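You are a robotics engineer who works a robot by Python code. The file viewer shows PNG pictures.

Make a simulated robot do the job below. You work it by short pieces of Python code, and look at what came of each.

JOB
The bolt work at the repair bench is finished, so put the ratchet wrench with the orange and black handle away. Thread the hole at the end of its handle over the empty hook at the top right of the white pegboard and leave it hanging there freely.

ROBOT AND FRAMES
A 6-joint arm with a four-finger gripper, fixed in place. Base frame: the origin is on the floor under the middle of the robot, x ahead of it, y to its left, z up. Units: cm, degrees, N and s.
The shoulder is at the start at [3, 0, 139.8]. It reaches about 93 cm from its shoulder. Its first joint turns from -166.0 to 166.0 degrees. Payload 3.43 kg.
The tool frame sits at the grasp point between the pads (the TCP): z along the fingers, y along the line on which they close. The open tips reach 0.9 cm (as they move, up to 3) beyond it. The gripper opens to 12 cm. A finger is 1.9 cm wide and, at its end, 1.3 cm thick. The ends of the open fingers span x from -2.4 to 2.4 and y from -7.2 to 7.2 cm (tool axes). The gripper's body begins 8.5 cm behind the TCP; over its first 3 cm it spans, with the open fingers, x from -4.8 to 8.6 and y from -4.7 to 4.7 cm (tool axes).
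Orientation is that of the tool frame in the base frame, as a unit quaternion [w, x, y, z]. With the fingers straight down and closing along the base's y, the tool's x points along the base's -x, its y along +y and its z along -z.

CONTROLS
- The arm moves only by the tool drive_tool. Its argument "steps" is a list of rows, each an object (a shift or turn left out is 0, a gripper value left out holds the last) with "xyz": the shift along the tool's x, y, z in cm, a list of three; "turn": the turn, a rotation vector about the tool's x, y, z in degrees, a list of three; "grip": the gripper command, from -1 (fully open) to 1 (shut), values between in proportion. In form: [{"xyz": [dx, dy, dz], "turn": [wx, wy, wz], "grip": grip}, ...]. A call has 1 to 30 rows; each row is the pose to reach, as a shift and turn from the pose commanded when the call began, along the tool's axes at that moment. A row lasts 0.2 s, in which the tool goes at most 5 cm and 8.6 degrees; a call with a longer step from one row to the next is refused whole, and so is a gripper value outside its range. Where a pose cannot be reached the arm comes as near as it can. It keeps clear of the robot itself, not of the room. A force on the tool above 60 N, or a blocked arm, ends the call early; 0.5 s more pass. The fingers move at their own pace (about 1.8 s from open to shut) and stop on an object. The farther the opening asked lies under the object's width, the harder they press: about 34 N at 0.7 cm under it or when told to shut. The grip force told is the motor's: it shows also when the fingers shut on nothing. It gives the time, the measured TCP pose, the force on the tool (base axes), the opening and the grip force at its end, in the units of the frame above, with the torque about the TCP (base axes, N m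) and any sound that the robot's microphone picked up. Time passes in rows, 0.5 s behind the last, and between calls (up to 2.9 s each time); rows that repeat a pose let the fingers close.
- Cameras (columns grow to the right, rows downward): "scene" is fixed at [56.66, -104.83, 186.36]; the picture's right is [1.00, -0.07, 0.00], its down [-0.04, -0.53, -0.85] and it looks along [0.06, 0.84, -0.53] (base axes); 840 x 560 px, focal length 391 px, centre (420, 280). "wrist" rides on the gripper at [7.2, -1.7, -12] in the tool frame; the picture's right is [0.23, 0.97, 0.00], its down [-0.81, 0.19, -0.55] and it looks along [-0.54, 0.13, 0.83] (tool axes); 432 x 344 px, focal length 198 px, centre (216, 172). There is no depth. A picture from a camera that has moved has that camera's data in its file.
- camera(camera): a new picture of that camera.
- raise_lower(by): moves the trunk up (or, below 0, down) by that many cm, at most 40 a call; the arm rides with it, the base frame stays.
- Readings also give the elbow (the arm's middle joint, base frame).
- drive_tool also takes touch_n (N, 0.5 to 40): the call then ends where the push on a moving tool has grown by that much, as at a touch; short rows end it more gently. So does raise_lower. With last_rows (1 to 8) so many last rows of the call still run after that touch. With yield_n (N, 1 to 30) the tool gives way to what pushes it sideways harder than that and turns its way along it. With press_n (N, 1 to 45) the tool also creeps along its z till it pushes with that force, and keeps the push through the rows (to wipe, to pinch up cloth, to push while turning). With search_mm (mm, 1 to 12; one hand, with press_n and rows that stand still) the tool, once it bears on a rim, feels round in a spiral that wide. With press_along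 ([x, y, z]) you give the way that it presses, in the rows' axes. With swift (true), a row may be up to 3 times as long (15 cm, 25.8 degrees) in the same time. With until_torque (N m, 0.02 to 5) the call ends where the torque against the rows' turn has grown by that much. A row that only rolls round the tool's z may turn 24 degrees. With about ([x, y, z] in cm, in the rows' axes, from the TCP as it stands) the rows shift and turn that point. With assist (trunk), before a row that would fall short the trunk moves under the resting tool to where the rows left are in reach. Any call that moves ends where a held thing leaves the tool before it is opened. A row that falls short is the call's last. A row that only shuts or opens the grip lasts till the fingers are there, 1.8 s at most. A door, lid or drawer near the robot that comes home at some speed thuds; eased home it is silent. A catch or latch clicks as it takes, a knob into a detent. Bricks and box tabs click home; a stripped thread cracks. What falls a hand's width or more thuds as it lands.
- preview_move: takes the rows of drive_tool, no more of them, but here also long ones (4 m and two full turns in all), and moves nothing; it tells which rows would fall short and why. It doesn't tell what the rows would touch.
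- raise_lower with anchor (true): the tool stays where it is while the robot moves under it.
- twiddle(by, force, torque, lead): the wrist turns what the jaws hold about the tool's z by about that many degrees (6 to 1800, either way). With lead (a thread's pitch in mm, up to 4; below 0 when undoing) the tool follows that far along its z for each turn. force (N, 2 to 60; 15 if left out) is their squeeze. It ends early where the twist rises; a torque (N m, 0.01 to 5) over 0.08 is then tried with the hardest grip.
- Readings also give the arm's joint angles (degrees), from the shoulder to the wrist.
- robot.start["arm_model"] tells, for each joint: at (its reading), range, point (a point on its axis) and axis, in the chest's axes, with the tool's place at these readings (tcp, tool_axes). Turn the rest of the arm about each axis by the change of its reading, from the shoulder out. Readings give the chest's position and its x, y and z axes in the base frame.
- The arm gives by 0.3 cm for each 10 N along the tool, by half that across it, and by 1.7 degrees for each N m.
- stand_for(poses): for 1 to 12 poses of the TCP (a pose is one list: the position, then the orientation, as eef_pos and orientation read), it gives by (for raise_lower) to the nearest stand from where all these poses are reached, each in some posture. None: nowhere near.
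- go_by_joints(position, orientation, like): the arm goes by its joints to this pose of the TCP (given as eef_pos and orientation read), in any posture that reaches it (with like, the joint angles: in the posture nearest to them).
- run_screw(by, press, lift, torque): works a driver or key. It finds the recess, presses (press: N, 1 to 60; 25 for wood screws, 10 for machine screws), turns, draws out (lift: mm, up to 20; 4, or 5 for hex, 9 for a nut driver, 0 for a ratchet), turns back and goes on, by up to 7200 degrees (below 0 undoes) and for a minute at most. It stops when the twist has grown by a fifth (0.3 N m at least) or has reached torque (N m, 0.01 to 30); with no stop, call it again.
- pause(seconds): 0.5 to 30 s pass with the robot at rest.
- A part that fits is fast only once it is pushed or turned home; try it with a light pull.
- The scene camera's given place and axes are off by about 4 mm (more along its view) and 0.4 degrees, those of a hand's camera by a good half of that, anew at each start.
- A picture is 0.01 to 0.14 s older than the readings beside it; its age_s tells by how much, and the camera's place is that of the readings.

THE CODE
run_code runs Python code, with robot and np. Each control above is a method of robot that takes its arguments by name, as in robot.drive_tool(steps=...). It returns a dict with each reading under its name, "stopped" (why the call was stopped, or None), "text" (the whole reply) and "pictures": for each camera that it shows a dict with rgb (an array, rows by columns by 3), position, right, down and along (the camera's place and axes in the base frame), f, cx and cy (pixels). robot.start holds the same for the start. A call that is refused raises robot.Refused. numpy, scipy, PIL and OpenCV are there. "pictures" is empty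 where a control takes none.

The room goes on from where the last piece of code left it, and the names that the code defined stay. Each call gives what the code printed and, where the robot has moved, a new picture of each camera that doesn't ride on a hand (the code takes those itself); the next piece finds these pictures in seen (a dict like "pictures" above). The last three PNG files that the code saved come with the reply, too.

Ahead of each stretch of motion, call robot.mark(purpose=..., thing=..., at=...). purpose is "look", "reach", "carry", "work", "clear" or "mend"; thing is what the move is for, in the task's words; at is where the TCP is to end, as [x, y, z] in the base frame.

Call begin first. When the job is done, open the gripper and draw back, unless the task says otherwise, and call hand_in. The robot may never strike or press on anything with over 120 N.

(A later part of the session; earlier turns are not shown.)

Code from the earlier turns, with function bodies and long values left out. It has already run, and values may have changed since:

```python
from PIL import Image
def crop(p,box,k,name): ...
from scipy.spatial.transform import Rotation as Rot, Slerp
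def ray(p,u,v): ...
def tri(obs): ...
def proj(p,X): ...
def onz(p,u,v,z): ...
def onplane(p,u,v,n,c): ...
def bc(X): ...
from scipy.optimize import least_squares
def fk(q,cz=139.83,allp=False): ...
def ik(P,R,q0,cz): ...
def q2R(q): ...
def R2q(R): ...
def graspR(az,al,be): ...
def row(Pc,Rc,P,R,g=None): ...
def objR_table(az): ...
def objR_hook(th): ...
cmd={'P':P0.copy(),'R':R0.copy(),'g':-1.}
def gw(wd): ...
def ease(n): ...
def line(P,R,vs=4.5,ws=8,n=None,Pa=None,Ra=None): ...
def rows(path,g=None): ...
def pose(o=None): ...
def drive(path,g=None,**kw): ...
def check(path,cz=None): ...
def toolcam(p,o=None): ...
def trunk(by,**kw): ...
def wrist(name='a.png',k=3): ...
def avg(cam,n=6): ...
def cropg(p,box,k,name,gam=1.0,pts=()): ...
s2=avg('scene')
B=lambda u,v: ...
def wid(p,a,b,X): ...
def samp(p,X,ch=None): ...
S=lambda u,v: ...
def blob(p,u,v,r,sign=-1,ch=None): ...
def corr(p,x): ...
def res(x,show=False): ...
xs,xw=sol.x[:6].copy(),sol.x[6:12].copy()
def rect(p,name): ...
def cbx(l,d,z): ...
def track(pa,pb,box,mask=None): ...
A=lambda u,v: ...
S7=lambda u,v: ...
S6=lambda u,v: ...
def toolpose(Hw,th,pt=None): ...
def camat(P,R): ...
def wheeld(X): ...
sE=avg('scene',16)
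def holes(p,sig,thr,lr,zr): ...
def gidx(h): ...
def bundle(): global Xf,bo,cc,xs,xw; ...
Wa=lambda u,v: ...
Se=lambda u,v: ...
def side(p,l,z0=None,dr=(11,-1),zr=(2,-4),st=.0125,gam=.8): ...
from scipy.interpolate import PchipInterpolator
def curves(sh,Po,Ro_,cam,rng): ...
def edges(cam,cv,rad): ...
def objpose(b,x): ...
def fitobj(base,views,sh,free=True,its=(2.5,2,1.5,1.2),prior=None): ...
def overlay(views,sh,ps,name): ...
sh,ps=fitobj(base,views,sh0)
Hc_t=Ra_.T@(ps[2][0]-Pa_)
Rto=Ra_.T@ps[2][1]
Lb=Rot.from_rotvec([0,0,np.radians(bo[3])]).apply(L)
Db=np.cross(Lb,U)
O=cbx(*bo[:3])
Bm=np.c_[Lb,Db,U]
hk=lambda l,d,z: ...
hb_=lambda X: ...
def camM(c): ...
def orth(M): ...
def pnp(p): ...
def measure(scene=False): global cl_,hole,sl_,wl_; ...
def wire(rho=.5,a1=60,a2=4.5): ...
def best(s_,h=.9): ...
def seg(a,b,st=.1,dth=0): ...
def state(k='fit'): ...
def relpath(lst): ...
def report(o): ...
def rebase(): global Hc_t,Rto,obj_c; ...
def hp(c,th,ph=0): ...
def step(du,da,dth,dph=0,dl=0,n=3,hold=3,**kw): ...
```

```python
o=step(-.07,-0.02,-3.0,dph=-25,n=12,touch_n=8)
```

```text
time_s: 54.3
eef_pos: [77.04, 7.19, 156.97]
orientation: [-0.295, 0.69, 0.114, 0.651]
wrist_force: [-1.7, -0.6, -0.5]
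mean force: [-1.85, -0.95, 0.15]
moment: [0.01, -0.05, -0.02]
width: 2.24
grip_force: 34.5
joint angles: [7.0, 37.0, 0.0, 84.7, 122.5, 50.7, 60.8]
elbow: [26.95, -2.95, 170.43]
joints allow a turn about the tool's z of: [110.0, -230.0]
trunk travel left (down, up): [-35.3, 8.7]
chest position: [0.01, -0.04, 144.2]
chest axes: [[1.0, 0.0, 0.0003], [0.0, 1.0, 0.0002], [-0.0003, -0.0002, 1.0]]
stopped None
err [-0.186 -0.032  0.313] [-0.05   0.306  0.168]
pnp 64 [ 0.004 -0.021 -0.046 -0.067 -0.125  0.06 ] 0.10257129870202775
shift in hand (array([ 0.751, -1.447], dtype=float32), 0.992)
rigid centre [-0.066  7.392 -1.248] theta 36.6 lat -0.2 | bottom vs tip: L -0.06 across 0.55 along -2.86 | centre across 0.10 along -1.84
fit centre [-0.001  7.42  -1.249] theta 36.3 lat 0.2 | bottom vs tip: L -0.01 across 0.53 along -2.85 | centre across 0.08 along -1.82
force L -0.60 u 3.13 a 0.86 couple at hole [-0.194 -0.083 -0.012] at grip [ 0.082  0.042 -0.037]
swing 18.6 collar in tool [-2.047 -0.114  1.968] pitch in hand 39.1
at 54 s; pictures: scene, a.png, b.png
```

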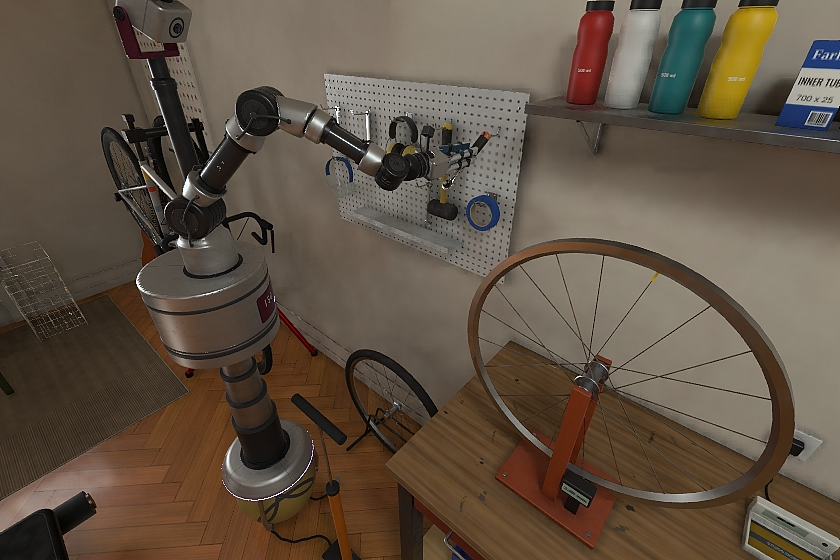

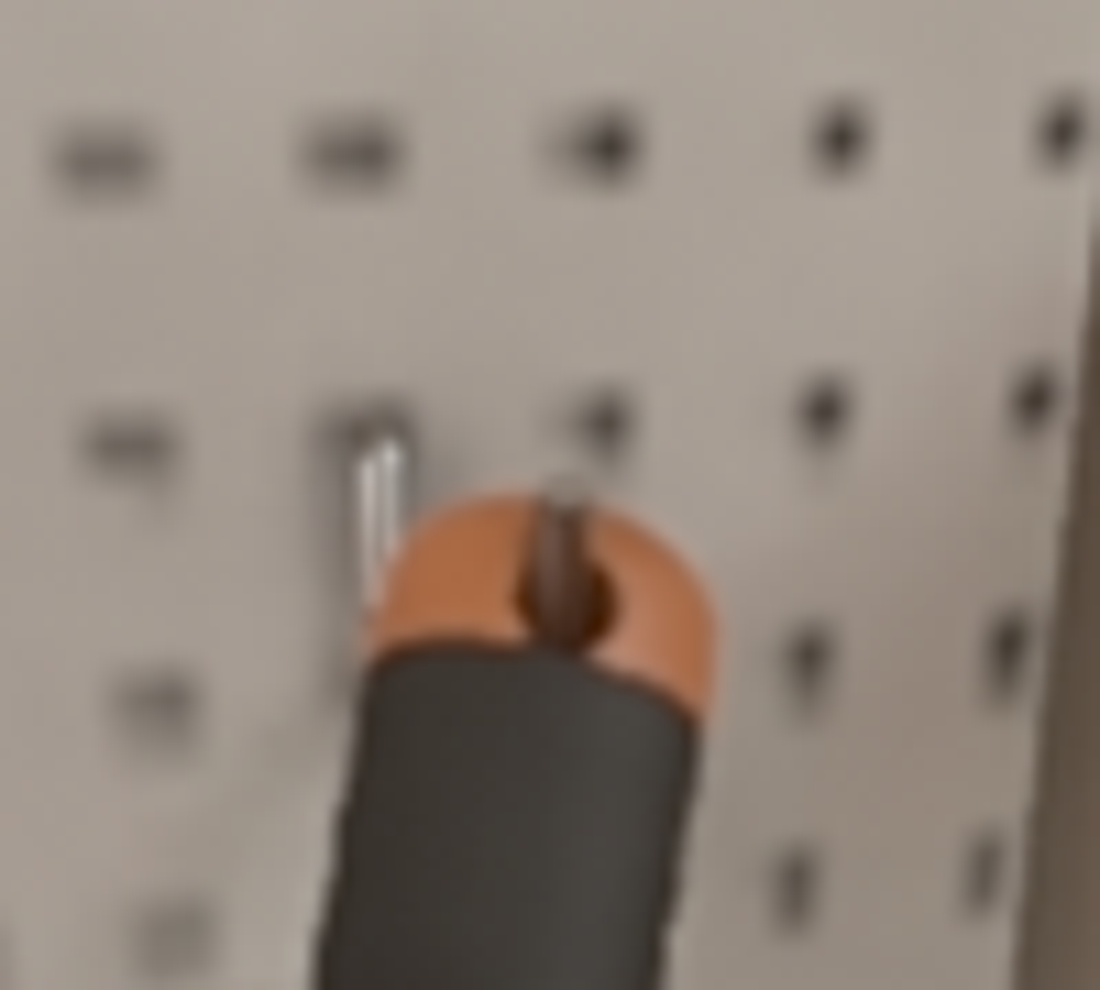

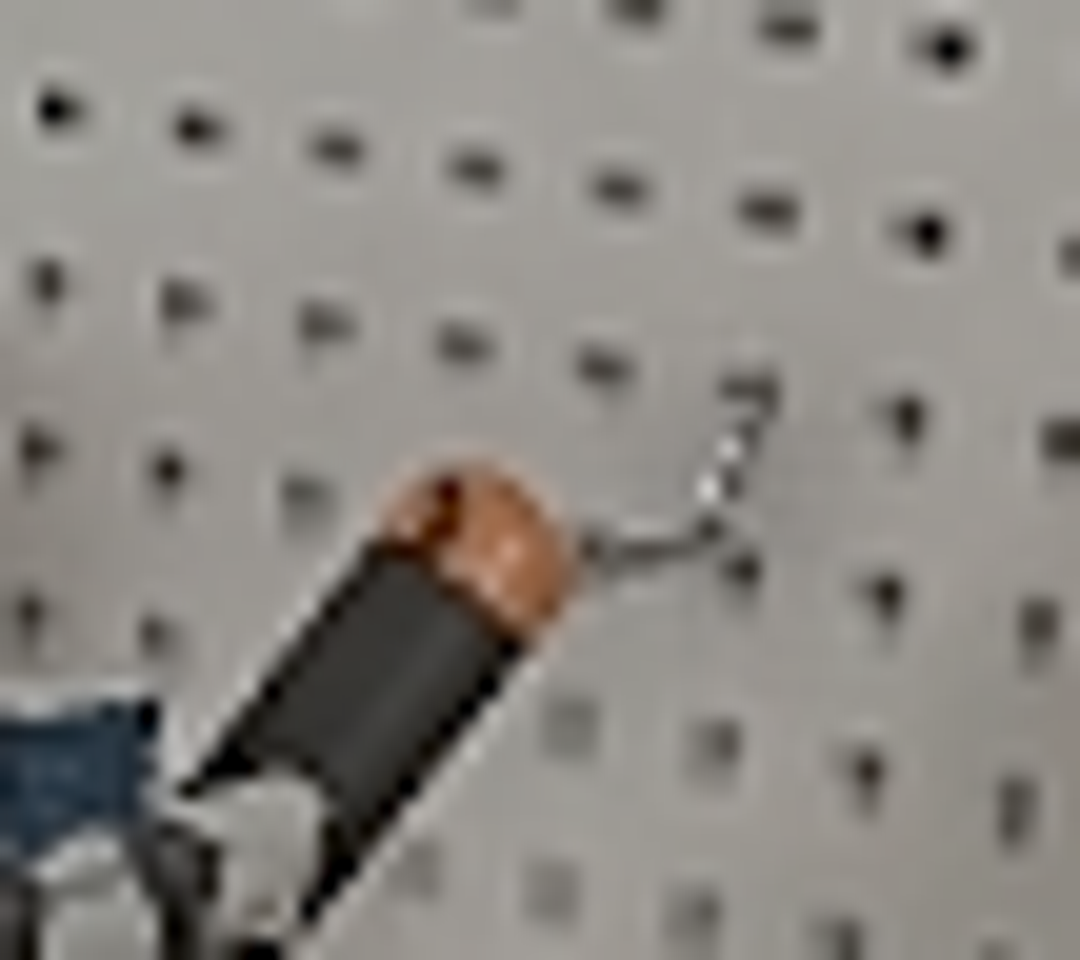

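```python
def wig(du,da,dth,phs,dl=0,hold=3,**kw):
    th0=state()[1];t=np.radians(th0+dth/2);dc=Bm@np.array([dl,du*np.cos(t)-da*np.sin(t),du*np.sin(t)+da*np.cos(t)])
    u=Bm@np.array([0,np.cos(np.radians(th0)),np.sin(np.radians(th0))]);c=hole['fit'][0];path=[];n=len(phs)
    ph0=np.degrees(np.arcsin(hole['fit'][1][:,0]@Lb))
    for i,ph in enumerate(phs):
        k=(i+1)/n;T=(Rot.from_rotvec(-Lb*np.radians(dth*k))*Rot.from_rotvec(-u*np.radians(ph-ph0))).as_matrix()
        path.append((c+dc*k+T@(cmd['P']-c),T@cmd['R']))
    o=drive(path+[path[-1]]*hold,**kw);measure(True);report(o);rebase()
    print('swing %.1f'%np.degrees(np.arcsin(hole['fit'][1][:,0]@Lb)),'collar in tool',Hc_t-Rto[:,0]*7.9,'pitch in hand %.1f'%np.degrees(np.arcsin(Rto[2,0])));return o
def strokes(pts,n):
    return [a+(b-a)*(1-np.cos(np.pi*k/n))/2 for a,b in zip(pts[:-1],pts[1:]) for k in range(1,n+1)]
o=wig(-.21,0.0,-6.5,strokes([18.6,31,16],7),dl=0.0,touch_n=8)
```

```text
time_s: 57.9
eef_pos: [77.69, 7.35, 155.88]
orientation: [-0.315, 0.644, 0.12, 0.686]
wrist_force: [-5.3, -3.0, 0.4]
mean force: [-4.94, -2.65, 0.42]
moment: [0.0, -0.05, -0.04]
width: 2.24
grip_force: 33.9
joint angles: [7.0, 41.8, 0.0, 83.3, 128.9, 58.7, 54.1]
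elbow: [29.0, -3.07, 168.04]
joints allow a turn about the tool's z of: [110.0, -220.0]
trunk travel left (down, up): [-35.3, 8.7]
chest position: [-0.13, -0.03, 144.21]
chest axes: [[1.0, 0.0, 0.0008], [0.0, 1.0, 0.0004], [-0.0008, -0.0004, 1.0]]
stopped None
err [-0.219 -0.096  0.131] [-0.009  0.26   0.165]
pnp 60 [ 0.041 -0.058 -0.105 -0.022 -0.11   0.006] 0.10872236308755136
shift in hand (array([ 0.789, -0.802], dtype=float32), 0.99)
rigid centre [-0.014  7.351 -1.295] theta 29.7 lat 0.2 | bottom vs tip: L -0.02 across 0.68 along -2.86 | centre across 0.12 along -1.90
fit centre [-0.004  7.287 -1.335] theta 30.3 lat -0.7 | bottom vs tip: L 0.01 across 0.71 along -2.94 | centre across 0.15 along -1.96
force L -1.59 u 6.08 a -0.29 couple at hole [-0.38  -0.123 -0.029] at grip [ 0.117  0.064 -0.087]
swing 16.1 collar in tool [-1.987 -0.124  1.898] pitch in hand 39.4
at 58 s; pictures: scene, a.png, b.png
```

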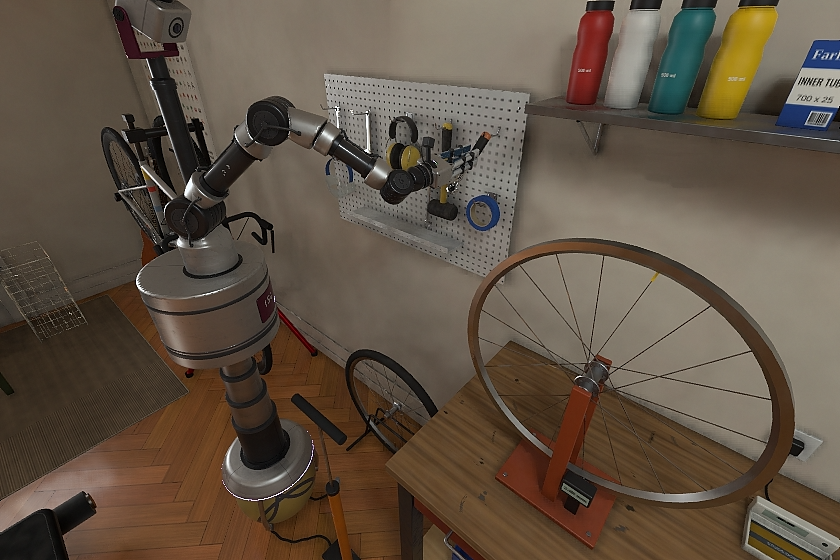

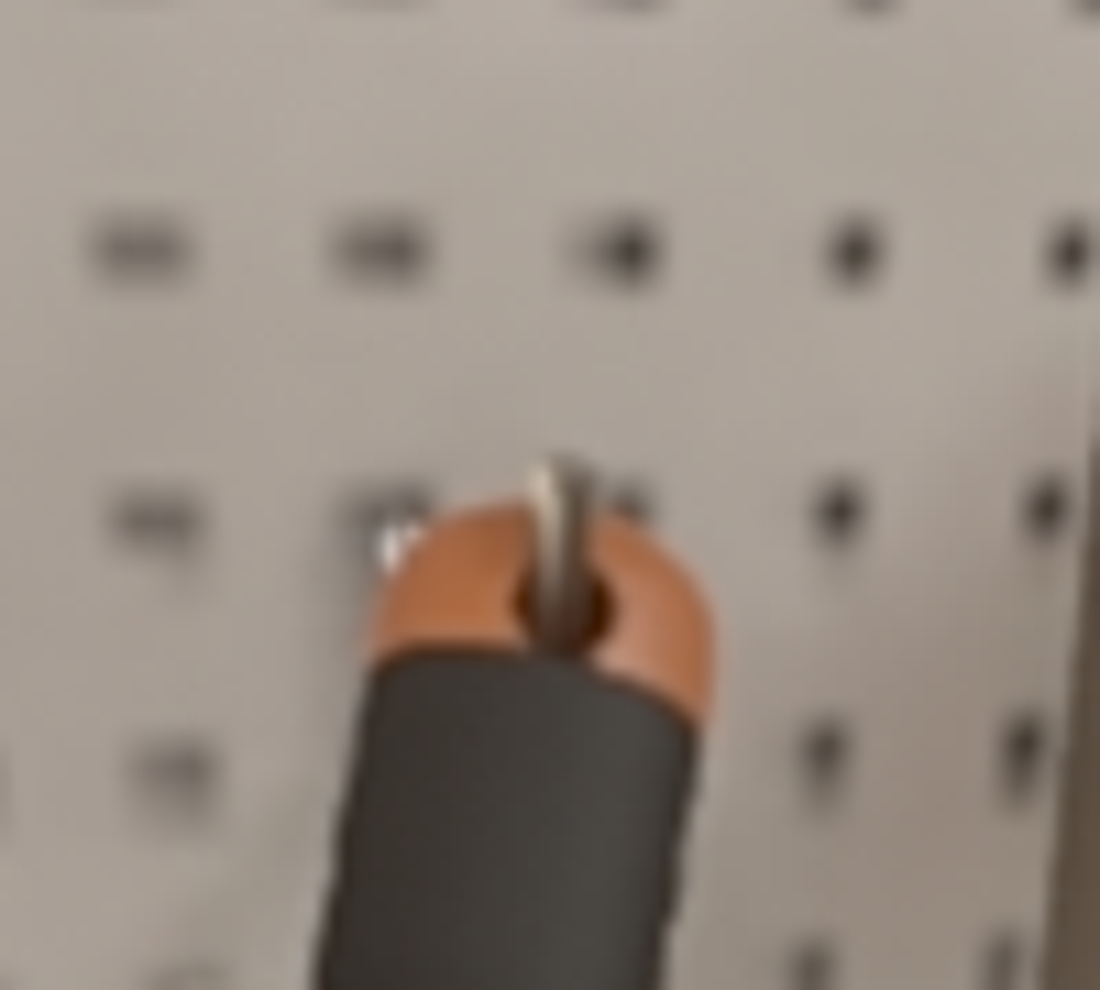

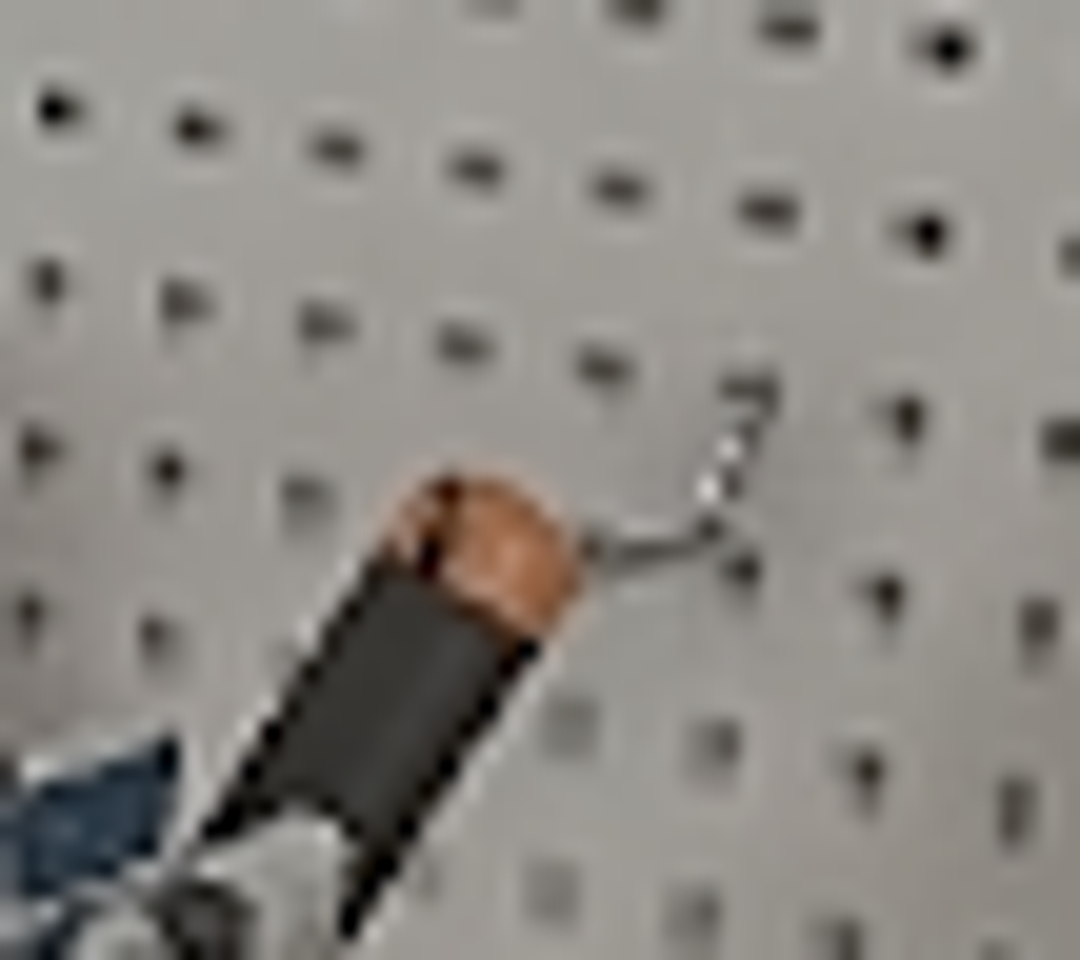

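```python
o=wig(-.20,0.0,-9,strokes([16.1,29,14],7),dl=-0.04,touch_n=8)
```

```text
time_s: 61.5
eef_pos: [78.77, 8.0, 154.63]
orientation: [-0.337, 0.583, 0.117, 0.73]
wrist_force: [-0.7, -0.6, -2.8]
mean force: [0.17, -0.33, -2.22]
moment: [0.0, -0.04, -0.02]
width: 2.24
grip_force: 34.0
joint angles: [6.0, 48.7, 0.0, 79.5, 136.3, 67.9, 48.0]
elbow: [31.78, -2.93, 164.73]
joints allow a turn about the tool's z of: [120.0, -220.0]
trunk travel left (down, up): [-35.3, 8.7]
chest position: [0.15, -0.06, 144.17]
chest axes: [[1.0, 0.0, -0.0002], [0.0, 1.0, 0.0], [0.0002, 0.0, 1.0]]
stopped None
err [-0.011 -0.002 -0.092] [-0.414  0.275  0.019]
pnp 62 [-0.073 -0.057  0.018  0.013 -0.144  0.13 ] 0.12493185554411923
shift in hand (array([ 0.816, -1.375], dtype=float32), 0.994)
rigid centre [ 0.005  6.757 -1.537] theta 21.6 lat -0.8 | bottom vs tip: L 0.02 across 1.21 along -3.28 | centre across 0.51 along -2.40
fit centre [ 0.001  6.899 -1.516] theta 21.4 lat -1.1 | bottom vs tip: L 0.02 across 1.09 along -3.19 | centre across 0.40 along -2.31
force L 0.39 u 0.20 a 0.11 couple at hole [0.047 0.026 0.004] at grip [ 0.088  0.02  -0.011]
swing 14.1 collar in tool [-2.15  -0.106  2.094] pitch in hand 39.2
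at 62 s; pictures: scene, a.png, b.png
```

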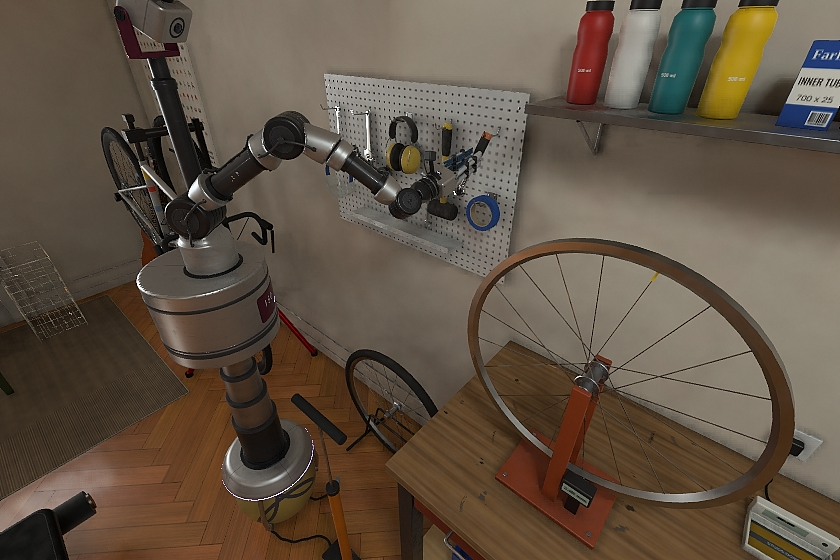

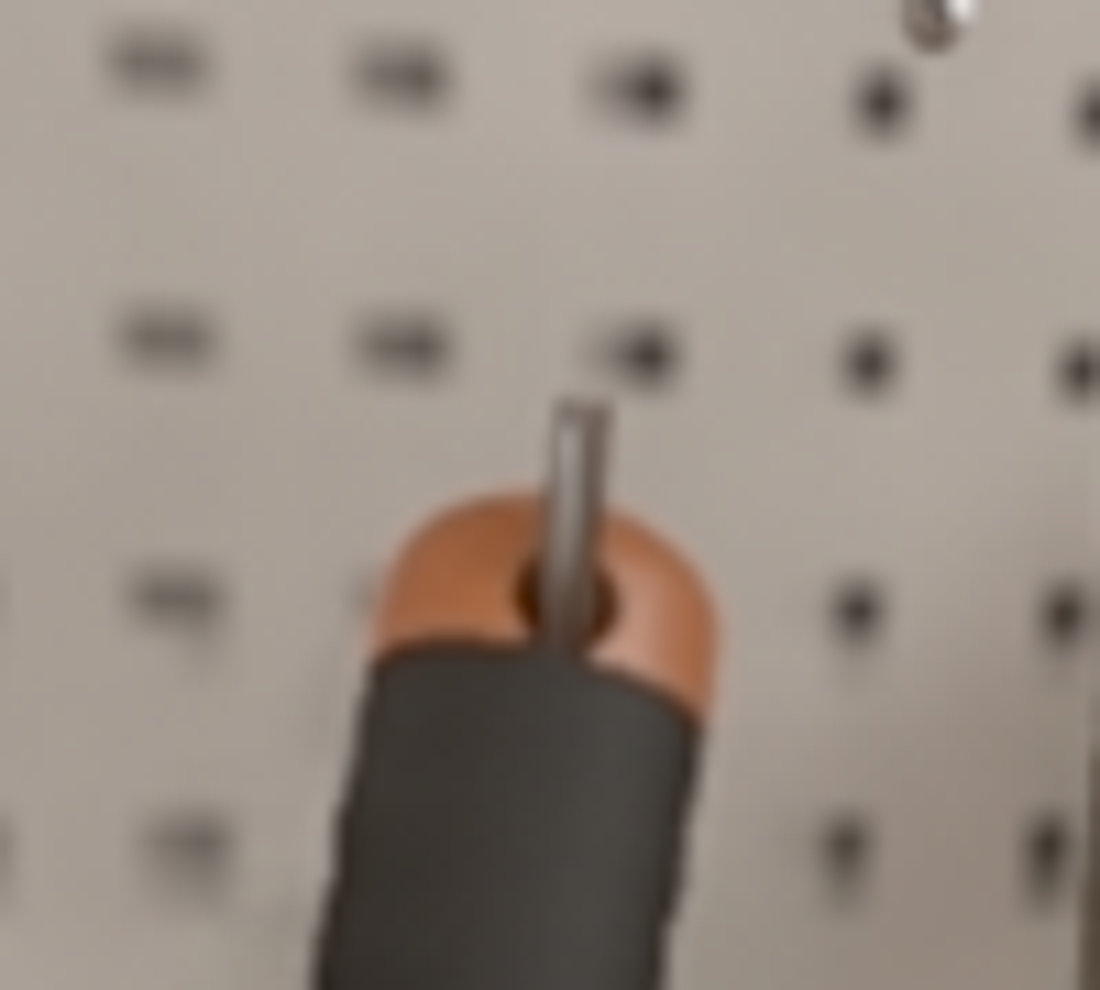

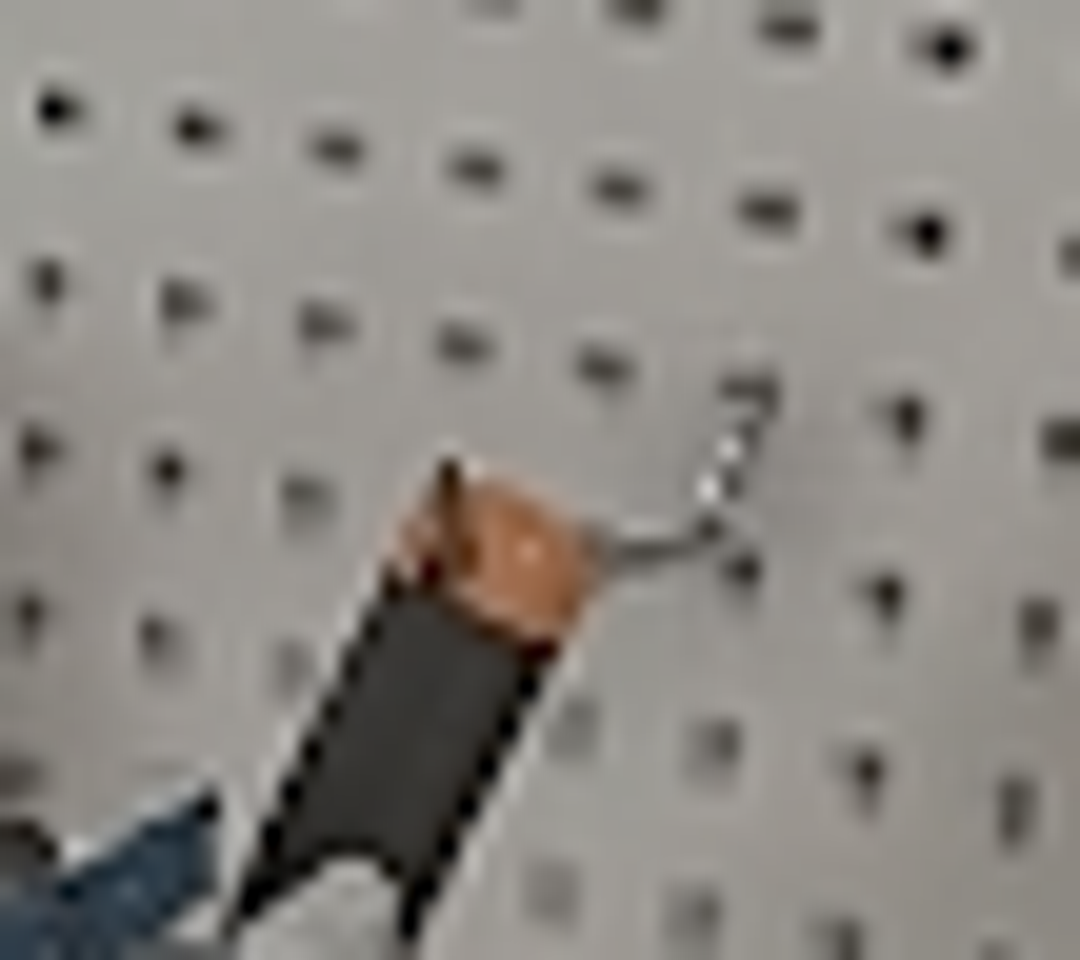

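```python
cE=corr(sE,xs)
cropg(cE,(458,182,508,237),18,'a.png',.75)
cropg(cc['wa'],(118,142,188,212),14,'b.png',.75)
cropg(cl_,(0,0,432,344),3,'c.png',.75)
e_=onz(cc['w2'],170+280/11,135+962/11,87.4);print('hole to head end',np.linalg.norm(e_-ps[0][0]))
```

```text
hole to head end 18.67373899920526
at 62 s; pictures: a.png, b.png, c.png
```

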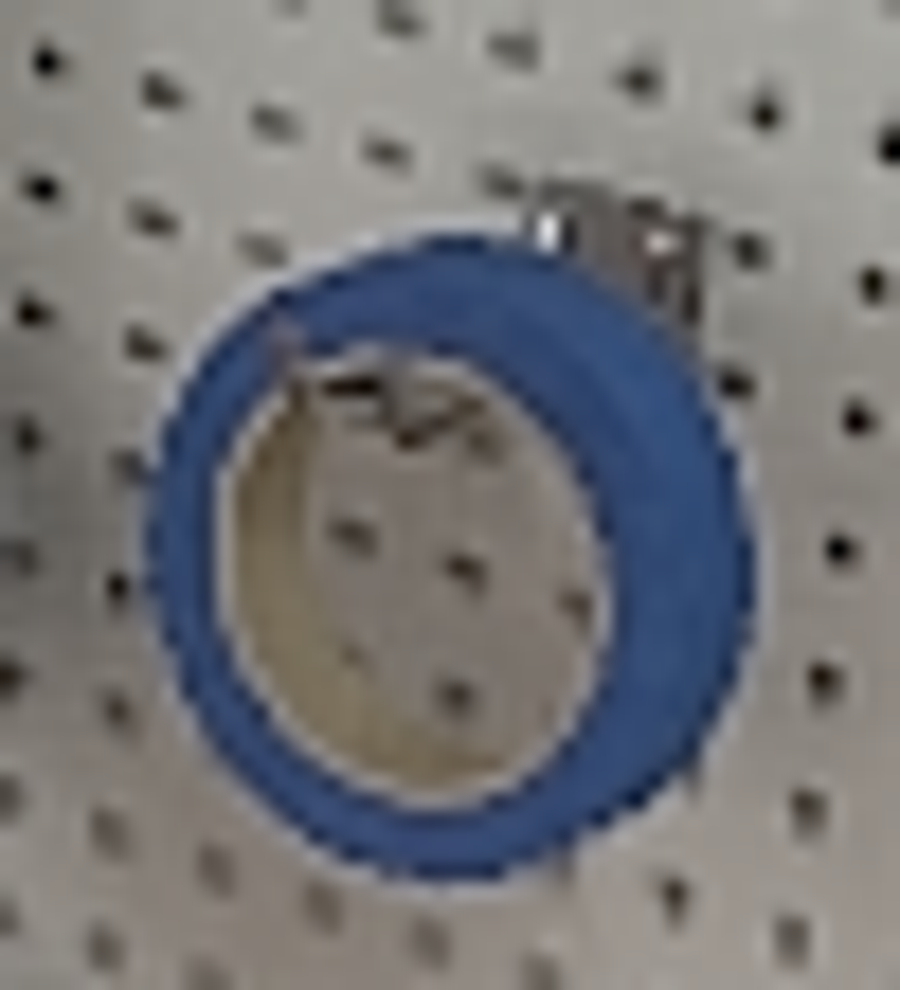

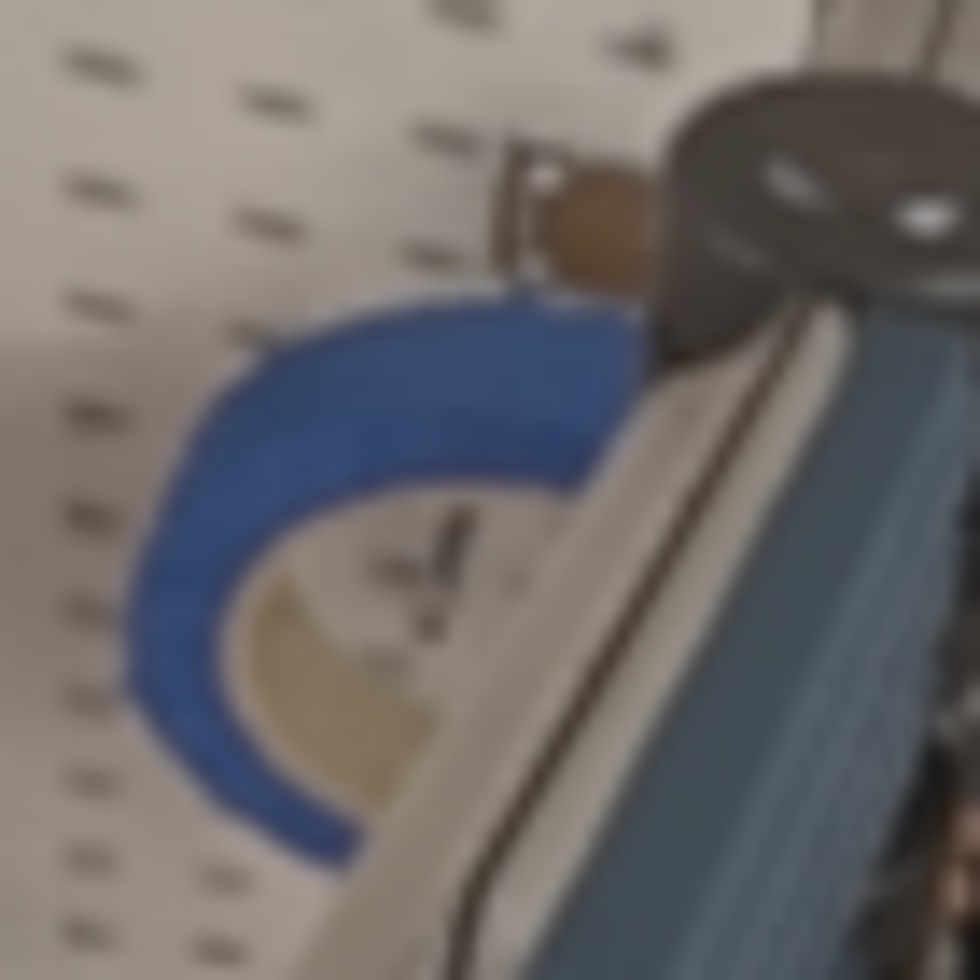

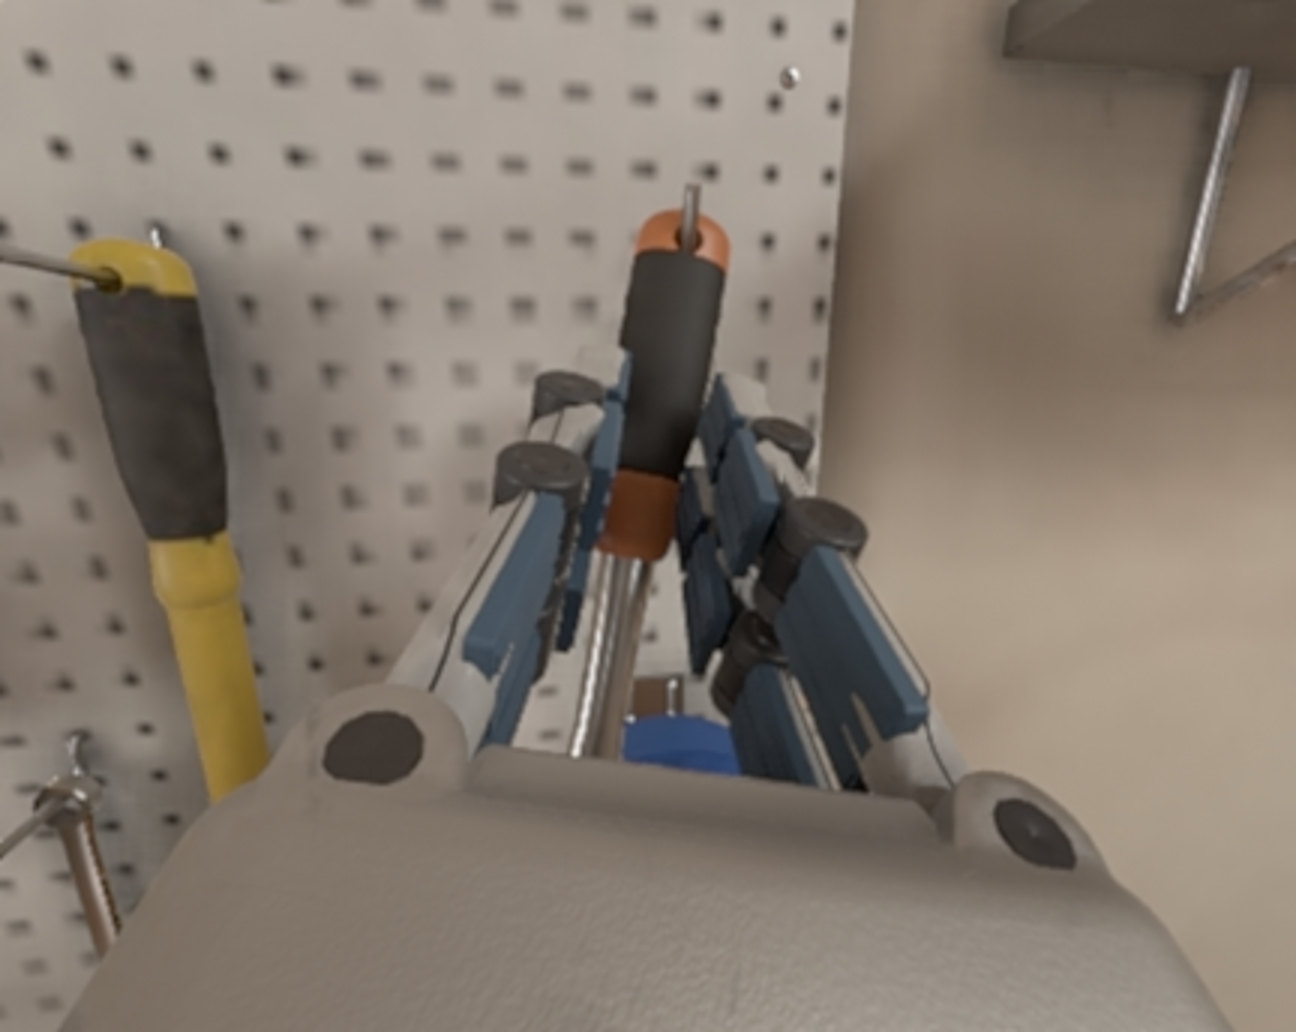

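```python
T1=lambda u,v:(458+u/18,182+v/18);T2=lambda u,v:(118+u/14,142+v/14)
X,e=tri([(cc['wa'],*T2(560,302)),(cl_,672/3,716/3)]);print('tape top back',hb_(X),e)
X,e=tri([(cc['wa'],*T2(505,425)),(cl_,700/3,757/3)]);print('tape top front',hb_(X),e)
X,e=tri([(cc['wa'],*T2(430,622)),(cE,*T1(283,335))]);print('tape hook tip',hb_(X),e)
print(hb_(onplane(cE,*T1(500,240),Lb,O@Lb+1.27)),hb_(onplane(cE,*T1(400,275),Lb,O@Lb+1.27)))
```

```text
tape top back [ -0.152   5.757 -18.047] [0.24, 0.24]
tape top front [ -0.254  10.37  -16.075] [0.44, 0.44]
tape hook tip [ -0.966   9.562 -20.108] [0.08, 0.08]
[  1.27    6.318 -18.726] [  1.27    9.441 -18.478]
at 62 s; pictures: none, as the robot has not moved
```

```python
wB=cl_
obs_out=[(cE,[T1(*p) for p in [(145,560),(170,430),(260,305),(370,252),(450,233),(560,255),(680,345),(735,450),(757,580),(720,720),(640,810),(560,858),(450,884),(330,850),(230,765),(165,650)]]),
 (cc['wa'],[T2(*p) for p in [(125,640),(150,530),(210,410),(290,342),(400,305),(500,295),(620,310),(160,740),(230,815),(320,868)]]),
 (wB,[(640/3,719/3),(672/3,715/3),(715/3,723/3)])]
obs_in=[(cE,[T1(*p) for p in [(215,540),(235,430),(400,342),(490,365),(570,450),(615,600),(590,720),(520,790),(430,812),(330,775),(250,680)]]),(cc['wa'],[T2(*p) for p in [(222,650),(245,570),(320,510),(450,482),(560,490),(260,750),(340,820)]])]
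from scipy.spatial import ConvexHull
def circ(l,z,d,r):
    t=np.linspace(0,2*np.pi,180,endpoint=False);return O+np.c_[l+r*np.cos(t),d+0*t,z+r*np.sin(t)]@Bm.T
def sdist(c,X,uv):
    eq=ConvexHull(proj(c,X)).equations;return (np.array(uv)@eq[:,:2].T+eq[:,2]).max(1)
def rs(x):
    l,z,d1,d2,R_,r_=x
    return np.concatenate([sdist(c,np.vstack([circ(l,z,d1,R_),circ(l,z,d2,R_)]),uv) for c,uv in obs_out]+[sdist(c,circ(l,z,d2,r_),uv) for c,uv in obs_in])
so=least_squares(rs,[-1.2,-26,2,5,5.5,4]);print(so.x,'top',so.x[1]+so.x[4],so.fun.round(1));tape=so.x
print(hb_(onplane(cE,*T1(535,185),Db,O@Db)),hb_(onplane(cE,*T1(705,220),Db,O@Db)))
print('hook tip',hb_(onplane(cE,*T1(283,335),Lb,O@Lb+tape[0])),'bend',hb_(onplane(cE,*T1(297,400),Lb,O@Lb+tape[0])))
```

```text
[  0.058 -25.33    3.715   6.326   5.602   4.346] top -19.727391738179882 [ 0.3 -0.4 -0.2 -0.2 -0.1 -0.   0.2 -0.  -0.2 -0.4  0.   0.1  0.2  0.2
  0.3  0.3 -0.1 -0.  -0.5 -0.3 -0.1  0.2  0.4  0.2  0.6  0.7  0.5  0.1
 -0.8 -0.5 -0.2  0.   0.5  0.2 -0.2 -0.3 -0.4 -0.1 -0.1 -0.3 -0.6 -0.1
  0.4  0.6  0.7 -0.   0.6]
[ -1.904   0.    -20.205] [  1.636   0.    -20.014]
hook tip [  0.058  11.024 -19.39 ] bend [  0.058  10.426 -20.726]
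at 62 s; pictures: none, as the robot has not moved
```

```python
def circ2(x,d,r,t):
    l,z,d1,d2,R_,r_,tl,yw=x;p=np.c_[r*np.cos(t),d-(d1+d2)/2+0*t,r*np.sin(t)-R_]
    p=Rot.from_rotvec(np.radians([tl,0,yw])).apply(p)+[l,(d1+d2)/2,z+R_];return O+p@Bm.T
rg=lambda a,b,n:np.radians(np.linspace(a,b,n))
# (camera, face 2=back 3=front, radius 4=outer 5=inner, angles)
arcs=[(cE,3,4,rg(125,290,24)),(cE,2,4,rg(-50,108,24)),(cE,3,5,rg(130,430,36)),(cc['wa'],2,4,rg(84,150,12)),(cc['wa'],3,4,rg(178,245,12)),(cc['wa'],3,5,rg(78,240,22)),(wB,2,4,rg(76,108,10)),(wB,3,4,rg(82,112,10))]
def tcv(x):return [proj(c,circ2(x,x[f],x[r],t)) for c,f,r,t in arcs]
x=np.r_[tape,0,0]
for rad in(2,1.5,1.2):
    E=[edges(a[0],[q],rad) for a,q in zip(arcs,tcv(x))]
    so=least_squares(lambda x:np.concatenate([((q-uv)*nn).sum(1)*(wt>.05)/.3 for q,(uv,nn,wt) in zip(tcv(x),E)]+[x[6:]/5]),x,loss='soft_l1');x=so.x
print(x,'top',x[1]+x[4],np.sqrt(np.diag(np.linalg.inv(so.jac.T@so.jac))),np.median(abs(so.fun))*.3);tape2=x
for nm,c,box,k in(('a.png',cE,(458,182,508,237),16),('b.png',wB,(196,215,256,265),16)):
    cropg(c,box,k,nm,.6,np.vstack([circ2(x,x[f],x[r],t) for cc_,f,r,t in arcs if cc_ is c]))
S=lambda u,v:(420+u/14,435+v/14)
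for n,a,b in[('disc',B(302,815),S(188,560)),('drive top',B(352,838),S(196,522))]:
    X,e=tri([(cc['w2'],*a),(corr(s2,xs),*b)]);print(n,ps[0][1].T@(X-ps[0][0]),e)
print('bench under head',ps[0][1].T@(np.r_[X[:2],86.0]-ps[0][0]))
```

```text
[  0.062 -25.319   3.504   6.098   5.56    4.191   3.264   0.561] top -19.75942098107741 [0.033 0.039 0.08  0.059 0.022 0.021 0.327 0.545] 0.11979875265031964
disc [-17.03   -0.047   0.902] [0.02, 0.02]
drive top [-16.958  -0.132   2.191] [0.03, 0.03]
bench under head [-17.025  -0.088  -0.829]
at 62 s; pictures: a.png, b.png
```

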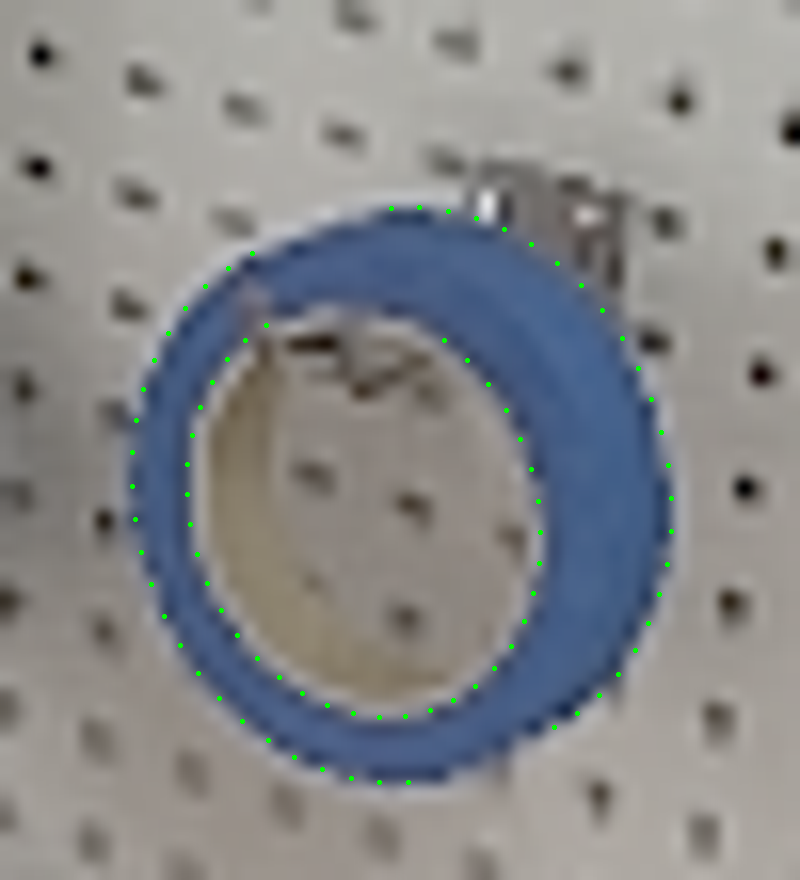

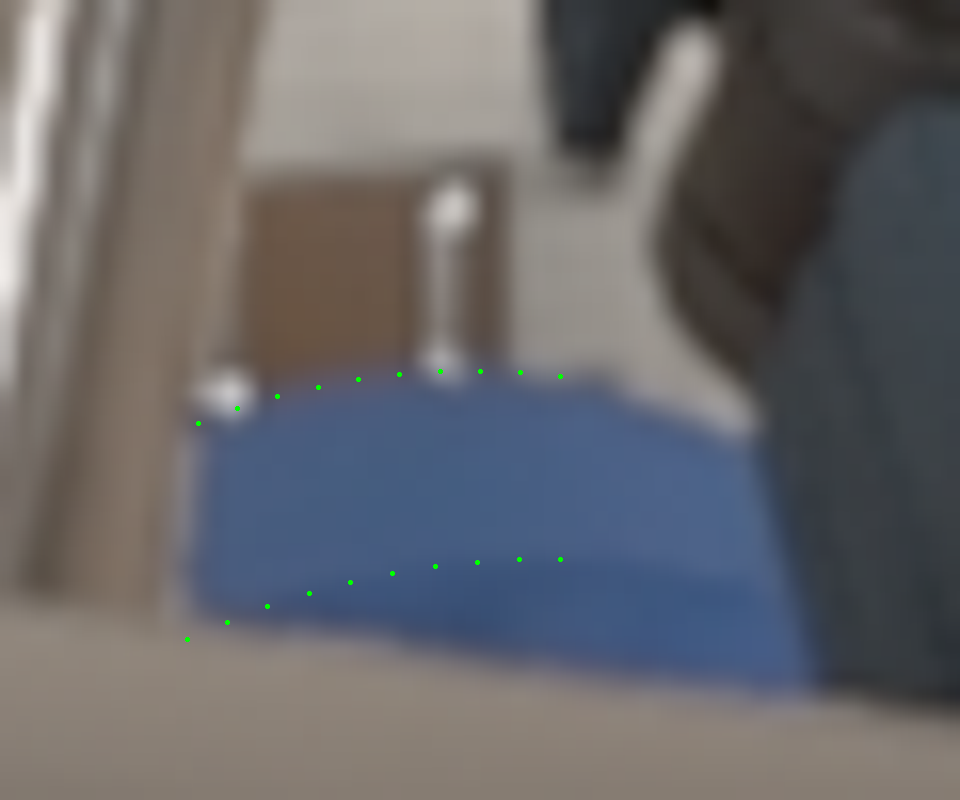

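```python
c0_,th0=state()
keys=np.array([[c0_[1],c0_[2],th0,14.1],[6.68,-1.565,15,14],[6.48,-1.60,9,13],[6.34,-1.62,5.5,10.5],[6.28,-1.63,4.5,6],[6.28,-1.64,4.2,0]])
fk_=PchipInterpolator([0,.24,.47,.65,.81,1],keys)
path=[hp([0,k[0],k[1]],k[2],k[3]) for k in fk_(ease(17))]
check(path);pv=robot.preview_move(steps=rows(path));print(pv['text'])
if 'every row' in pv['text']:
    robot.mark(purpose='carry',thing='ratchet wrench onto the hook shank',at=list(map(float,path[-1][0])))
    o=drive(path+[path[-1]]*3,touch_n=7);measure(True);report(o);rebase()
    print('swing %.1f'%np.degrees(np.arcsin(hole['fit'][1][:,0]@Lb)))
    cropg(sl_,(430,115,530,240),9,'c.png',.75)
```

```text
0 [ 78.8   7.9 154.8] [  6.  49.   0.  79. 135.  68.  50.] 0.0
3 [ 79.2   8.3 154.4] [  6.  52.   0.  77. 138.  72.  48.] 0.0
6 [ 79.9   8.9 153.8] [  4.  57.   0.  72. 143.  77.  46.] 0.0
9 [ 80.7   9.2 153.3] [  3.  63.   0.  64. 146.  80.  45.] 0.0
12 [ 81.4   8.8 153.1] [  5.  69.   0.  54. 142.  81.  44.] 0.0
15 [ 81.9   8.4 153.1] [  6.  72.   0.  47. 139.  81.  44.] 0.0
16 [ 81.9   8.4 153.1] [  6.  72.   0.  46. 139.  80.  44.] 0.0
every row is in reach
time_s: 65.8
eef_pos: [81.94, 8.42, 153.1]
orientation: [-0.347, 0.425, 0.182, 0.816]
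wrist_force: [0.4, 0.7, -1.9]
mean force: [0.4, -0.05, -2.52]
moment: [-0.03, 0.03, 0.02]
width: 2.24
grip_force: 34.0
joint angles: [5.5, 72.2, 0.0, 46.7, 139.1, 80.3, 44.0]
elbow: [37.75, -3.23, 151.43]
joints allow a turn about the tool's z of: [120.0, -210.0]
trunk travel left (down, up): [-35.3, 8.7]
chest position: [0.15, -0.06, 144.17]
chest axes: [[1.0, 0.0, -0.0002], [0.0, 1.0, 0.0], [0.0002, 0.0, 1.0]]
stopped None
err [ 0.055  0.008 -0.007] [ 0.017  0.12  -0.217]
pnp 59 [ 0.009 -0.087  0.027  0.042 -0.015  0.131] 0.1541128339538389
shift in hand (array([ 0.941, -1.422], dtype=float32), 0.991)
rigid centre [ 0.009  6.285 -1.58 ] theta 4.3 lat -0.2 | bottom vs tip: L 0.01 across 1.82 along -3.31 | centre across 0.90 along -2.68
fit centre [ 0.018  6.212 -1.528] theta 3.2 lat -0.2 | bottom vs tip: L 0.02 across 1.92 along -3.28 | centre across 0.99 along -2.67
force L 0.35 u -0.22 a -0.11 couple at hole [0.048 0.022 0.033] at grip [ 0.035 -0.006  0.03 ]
swing -0.0
at 66 s; pictures: scene, a.png, b.png, c.png
```

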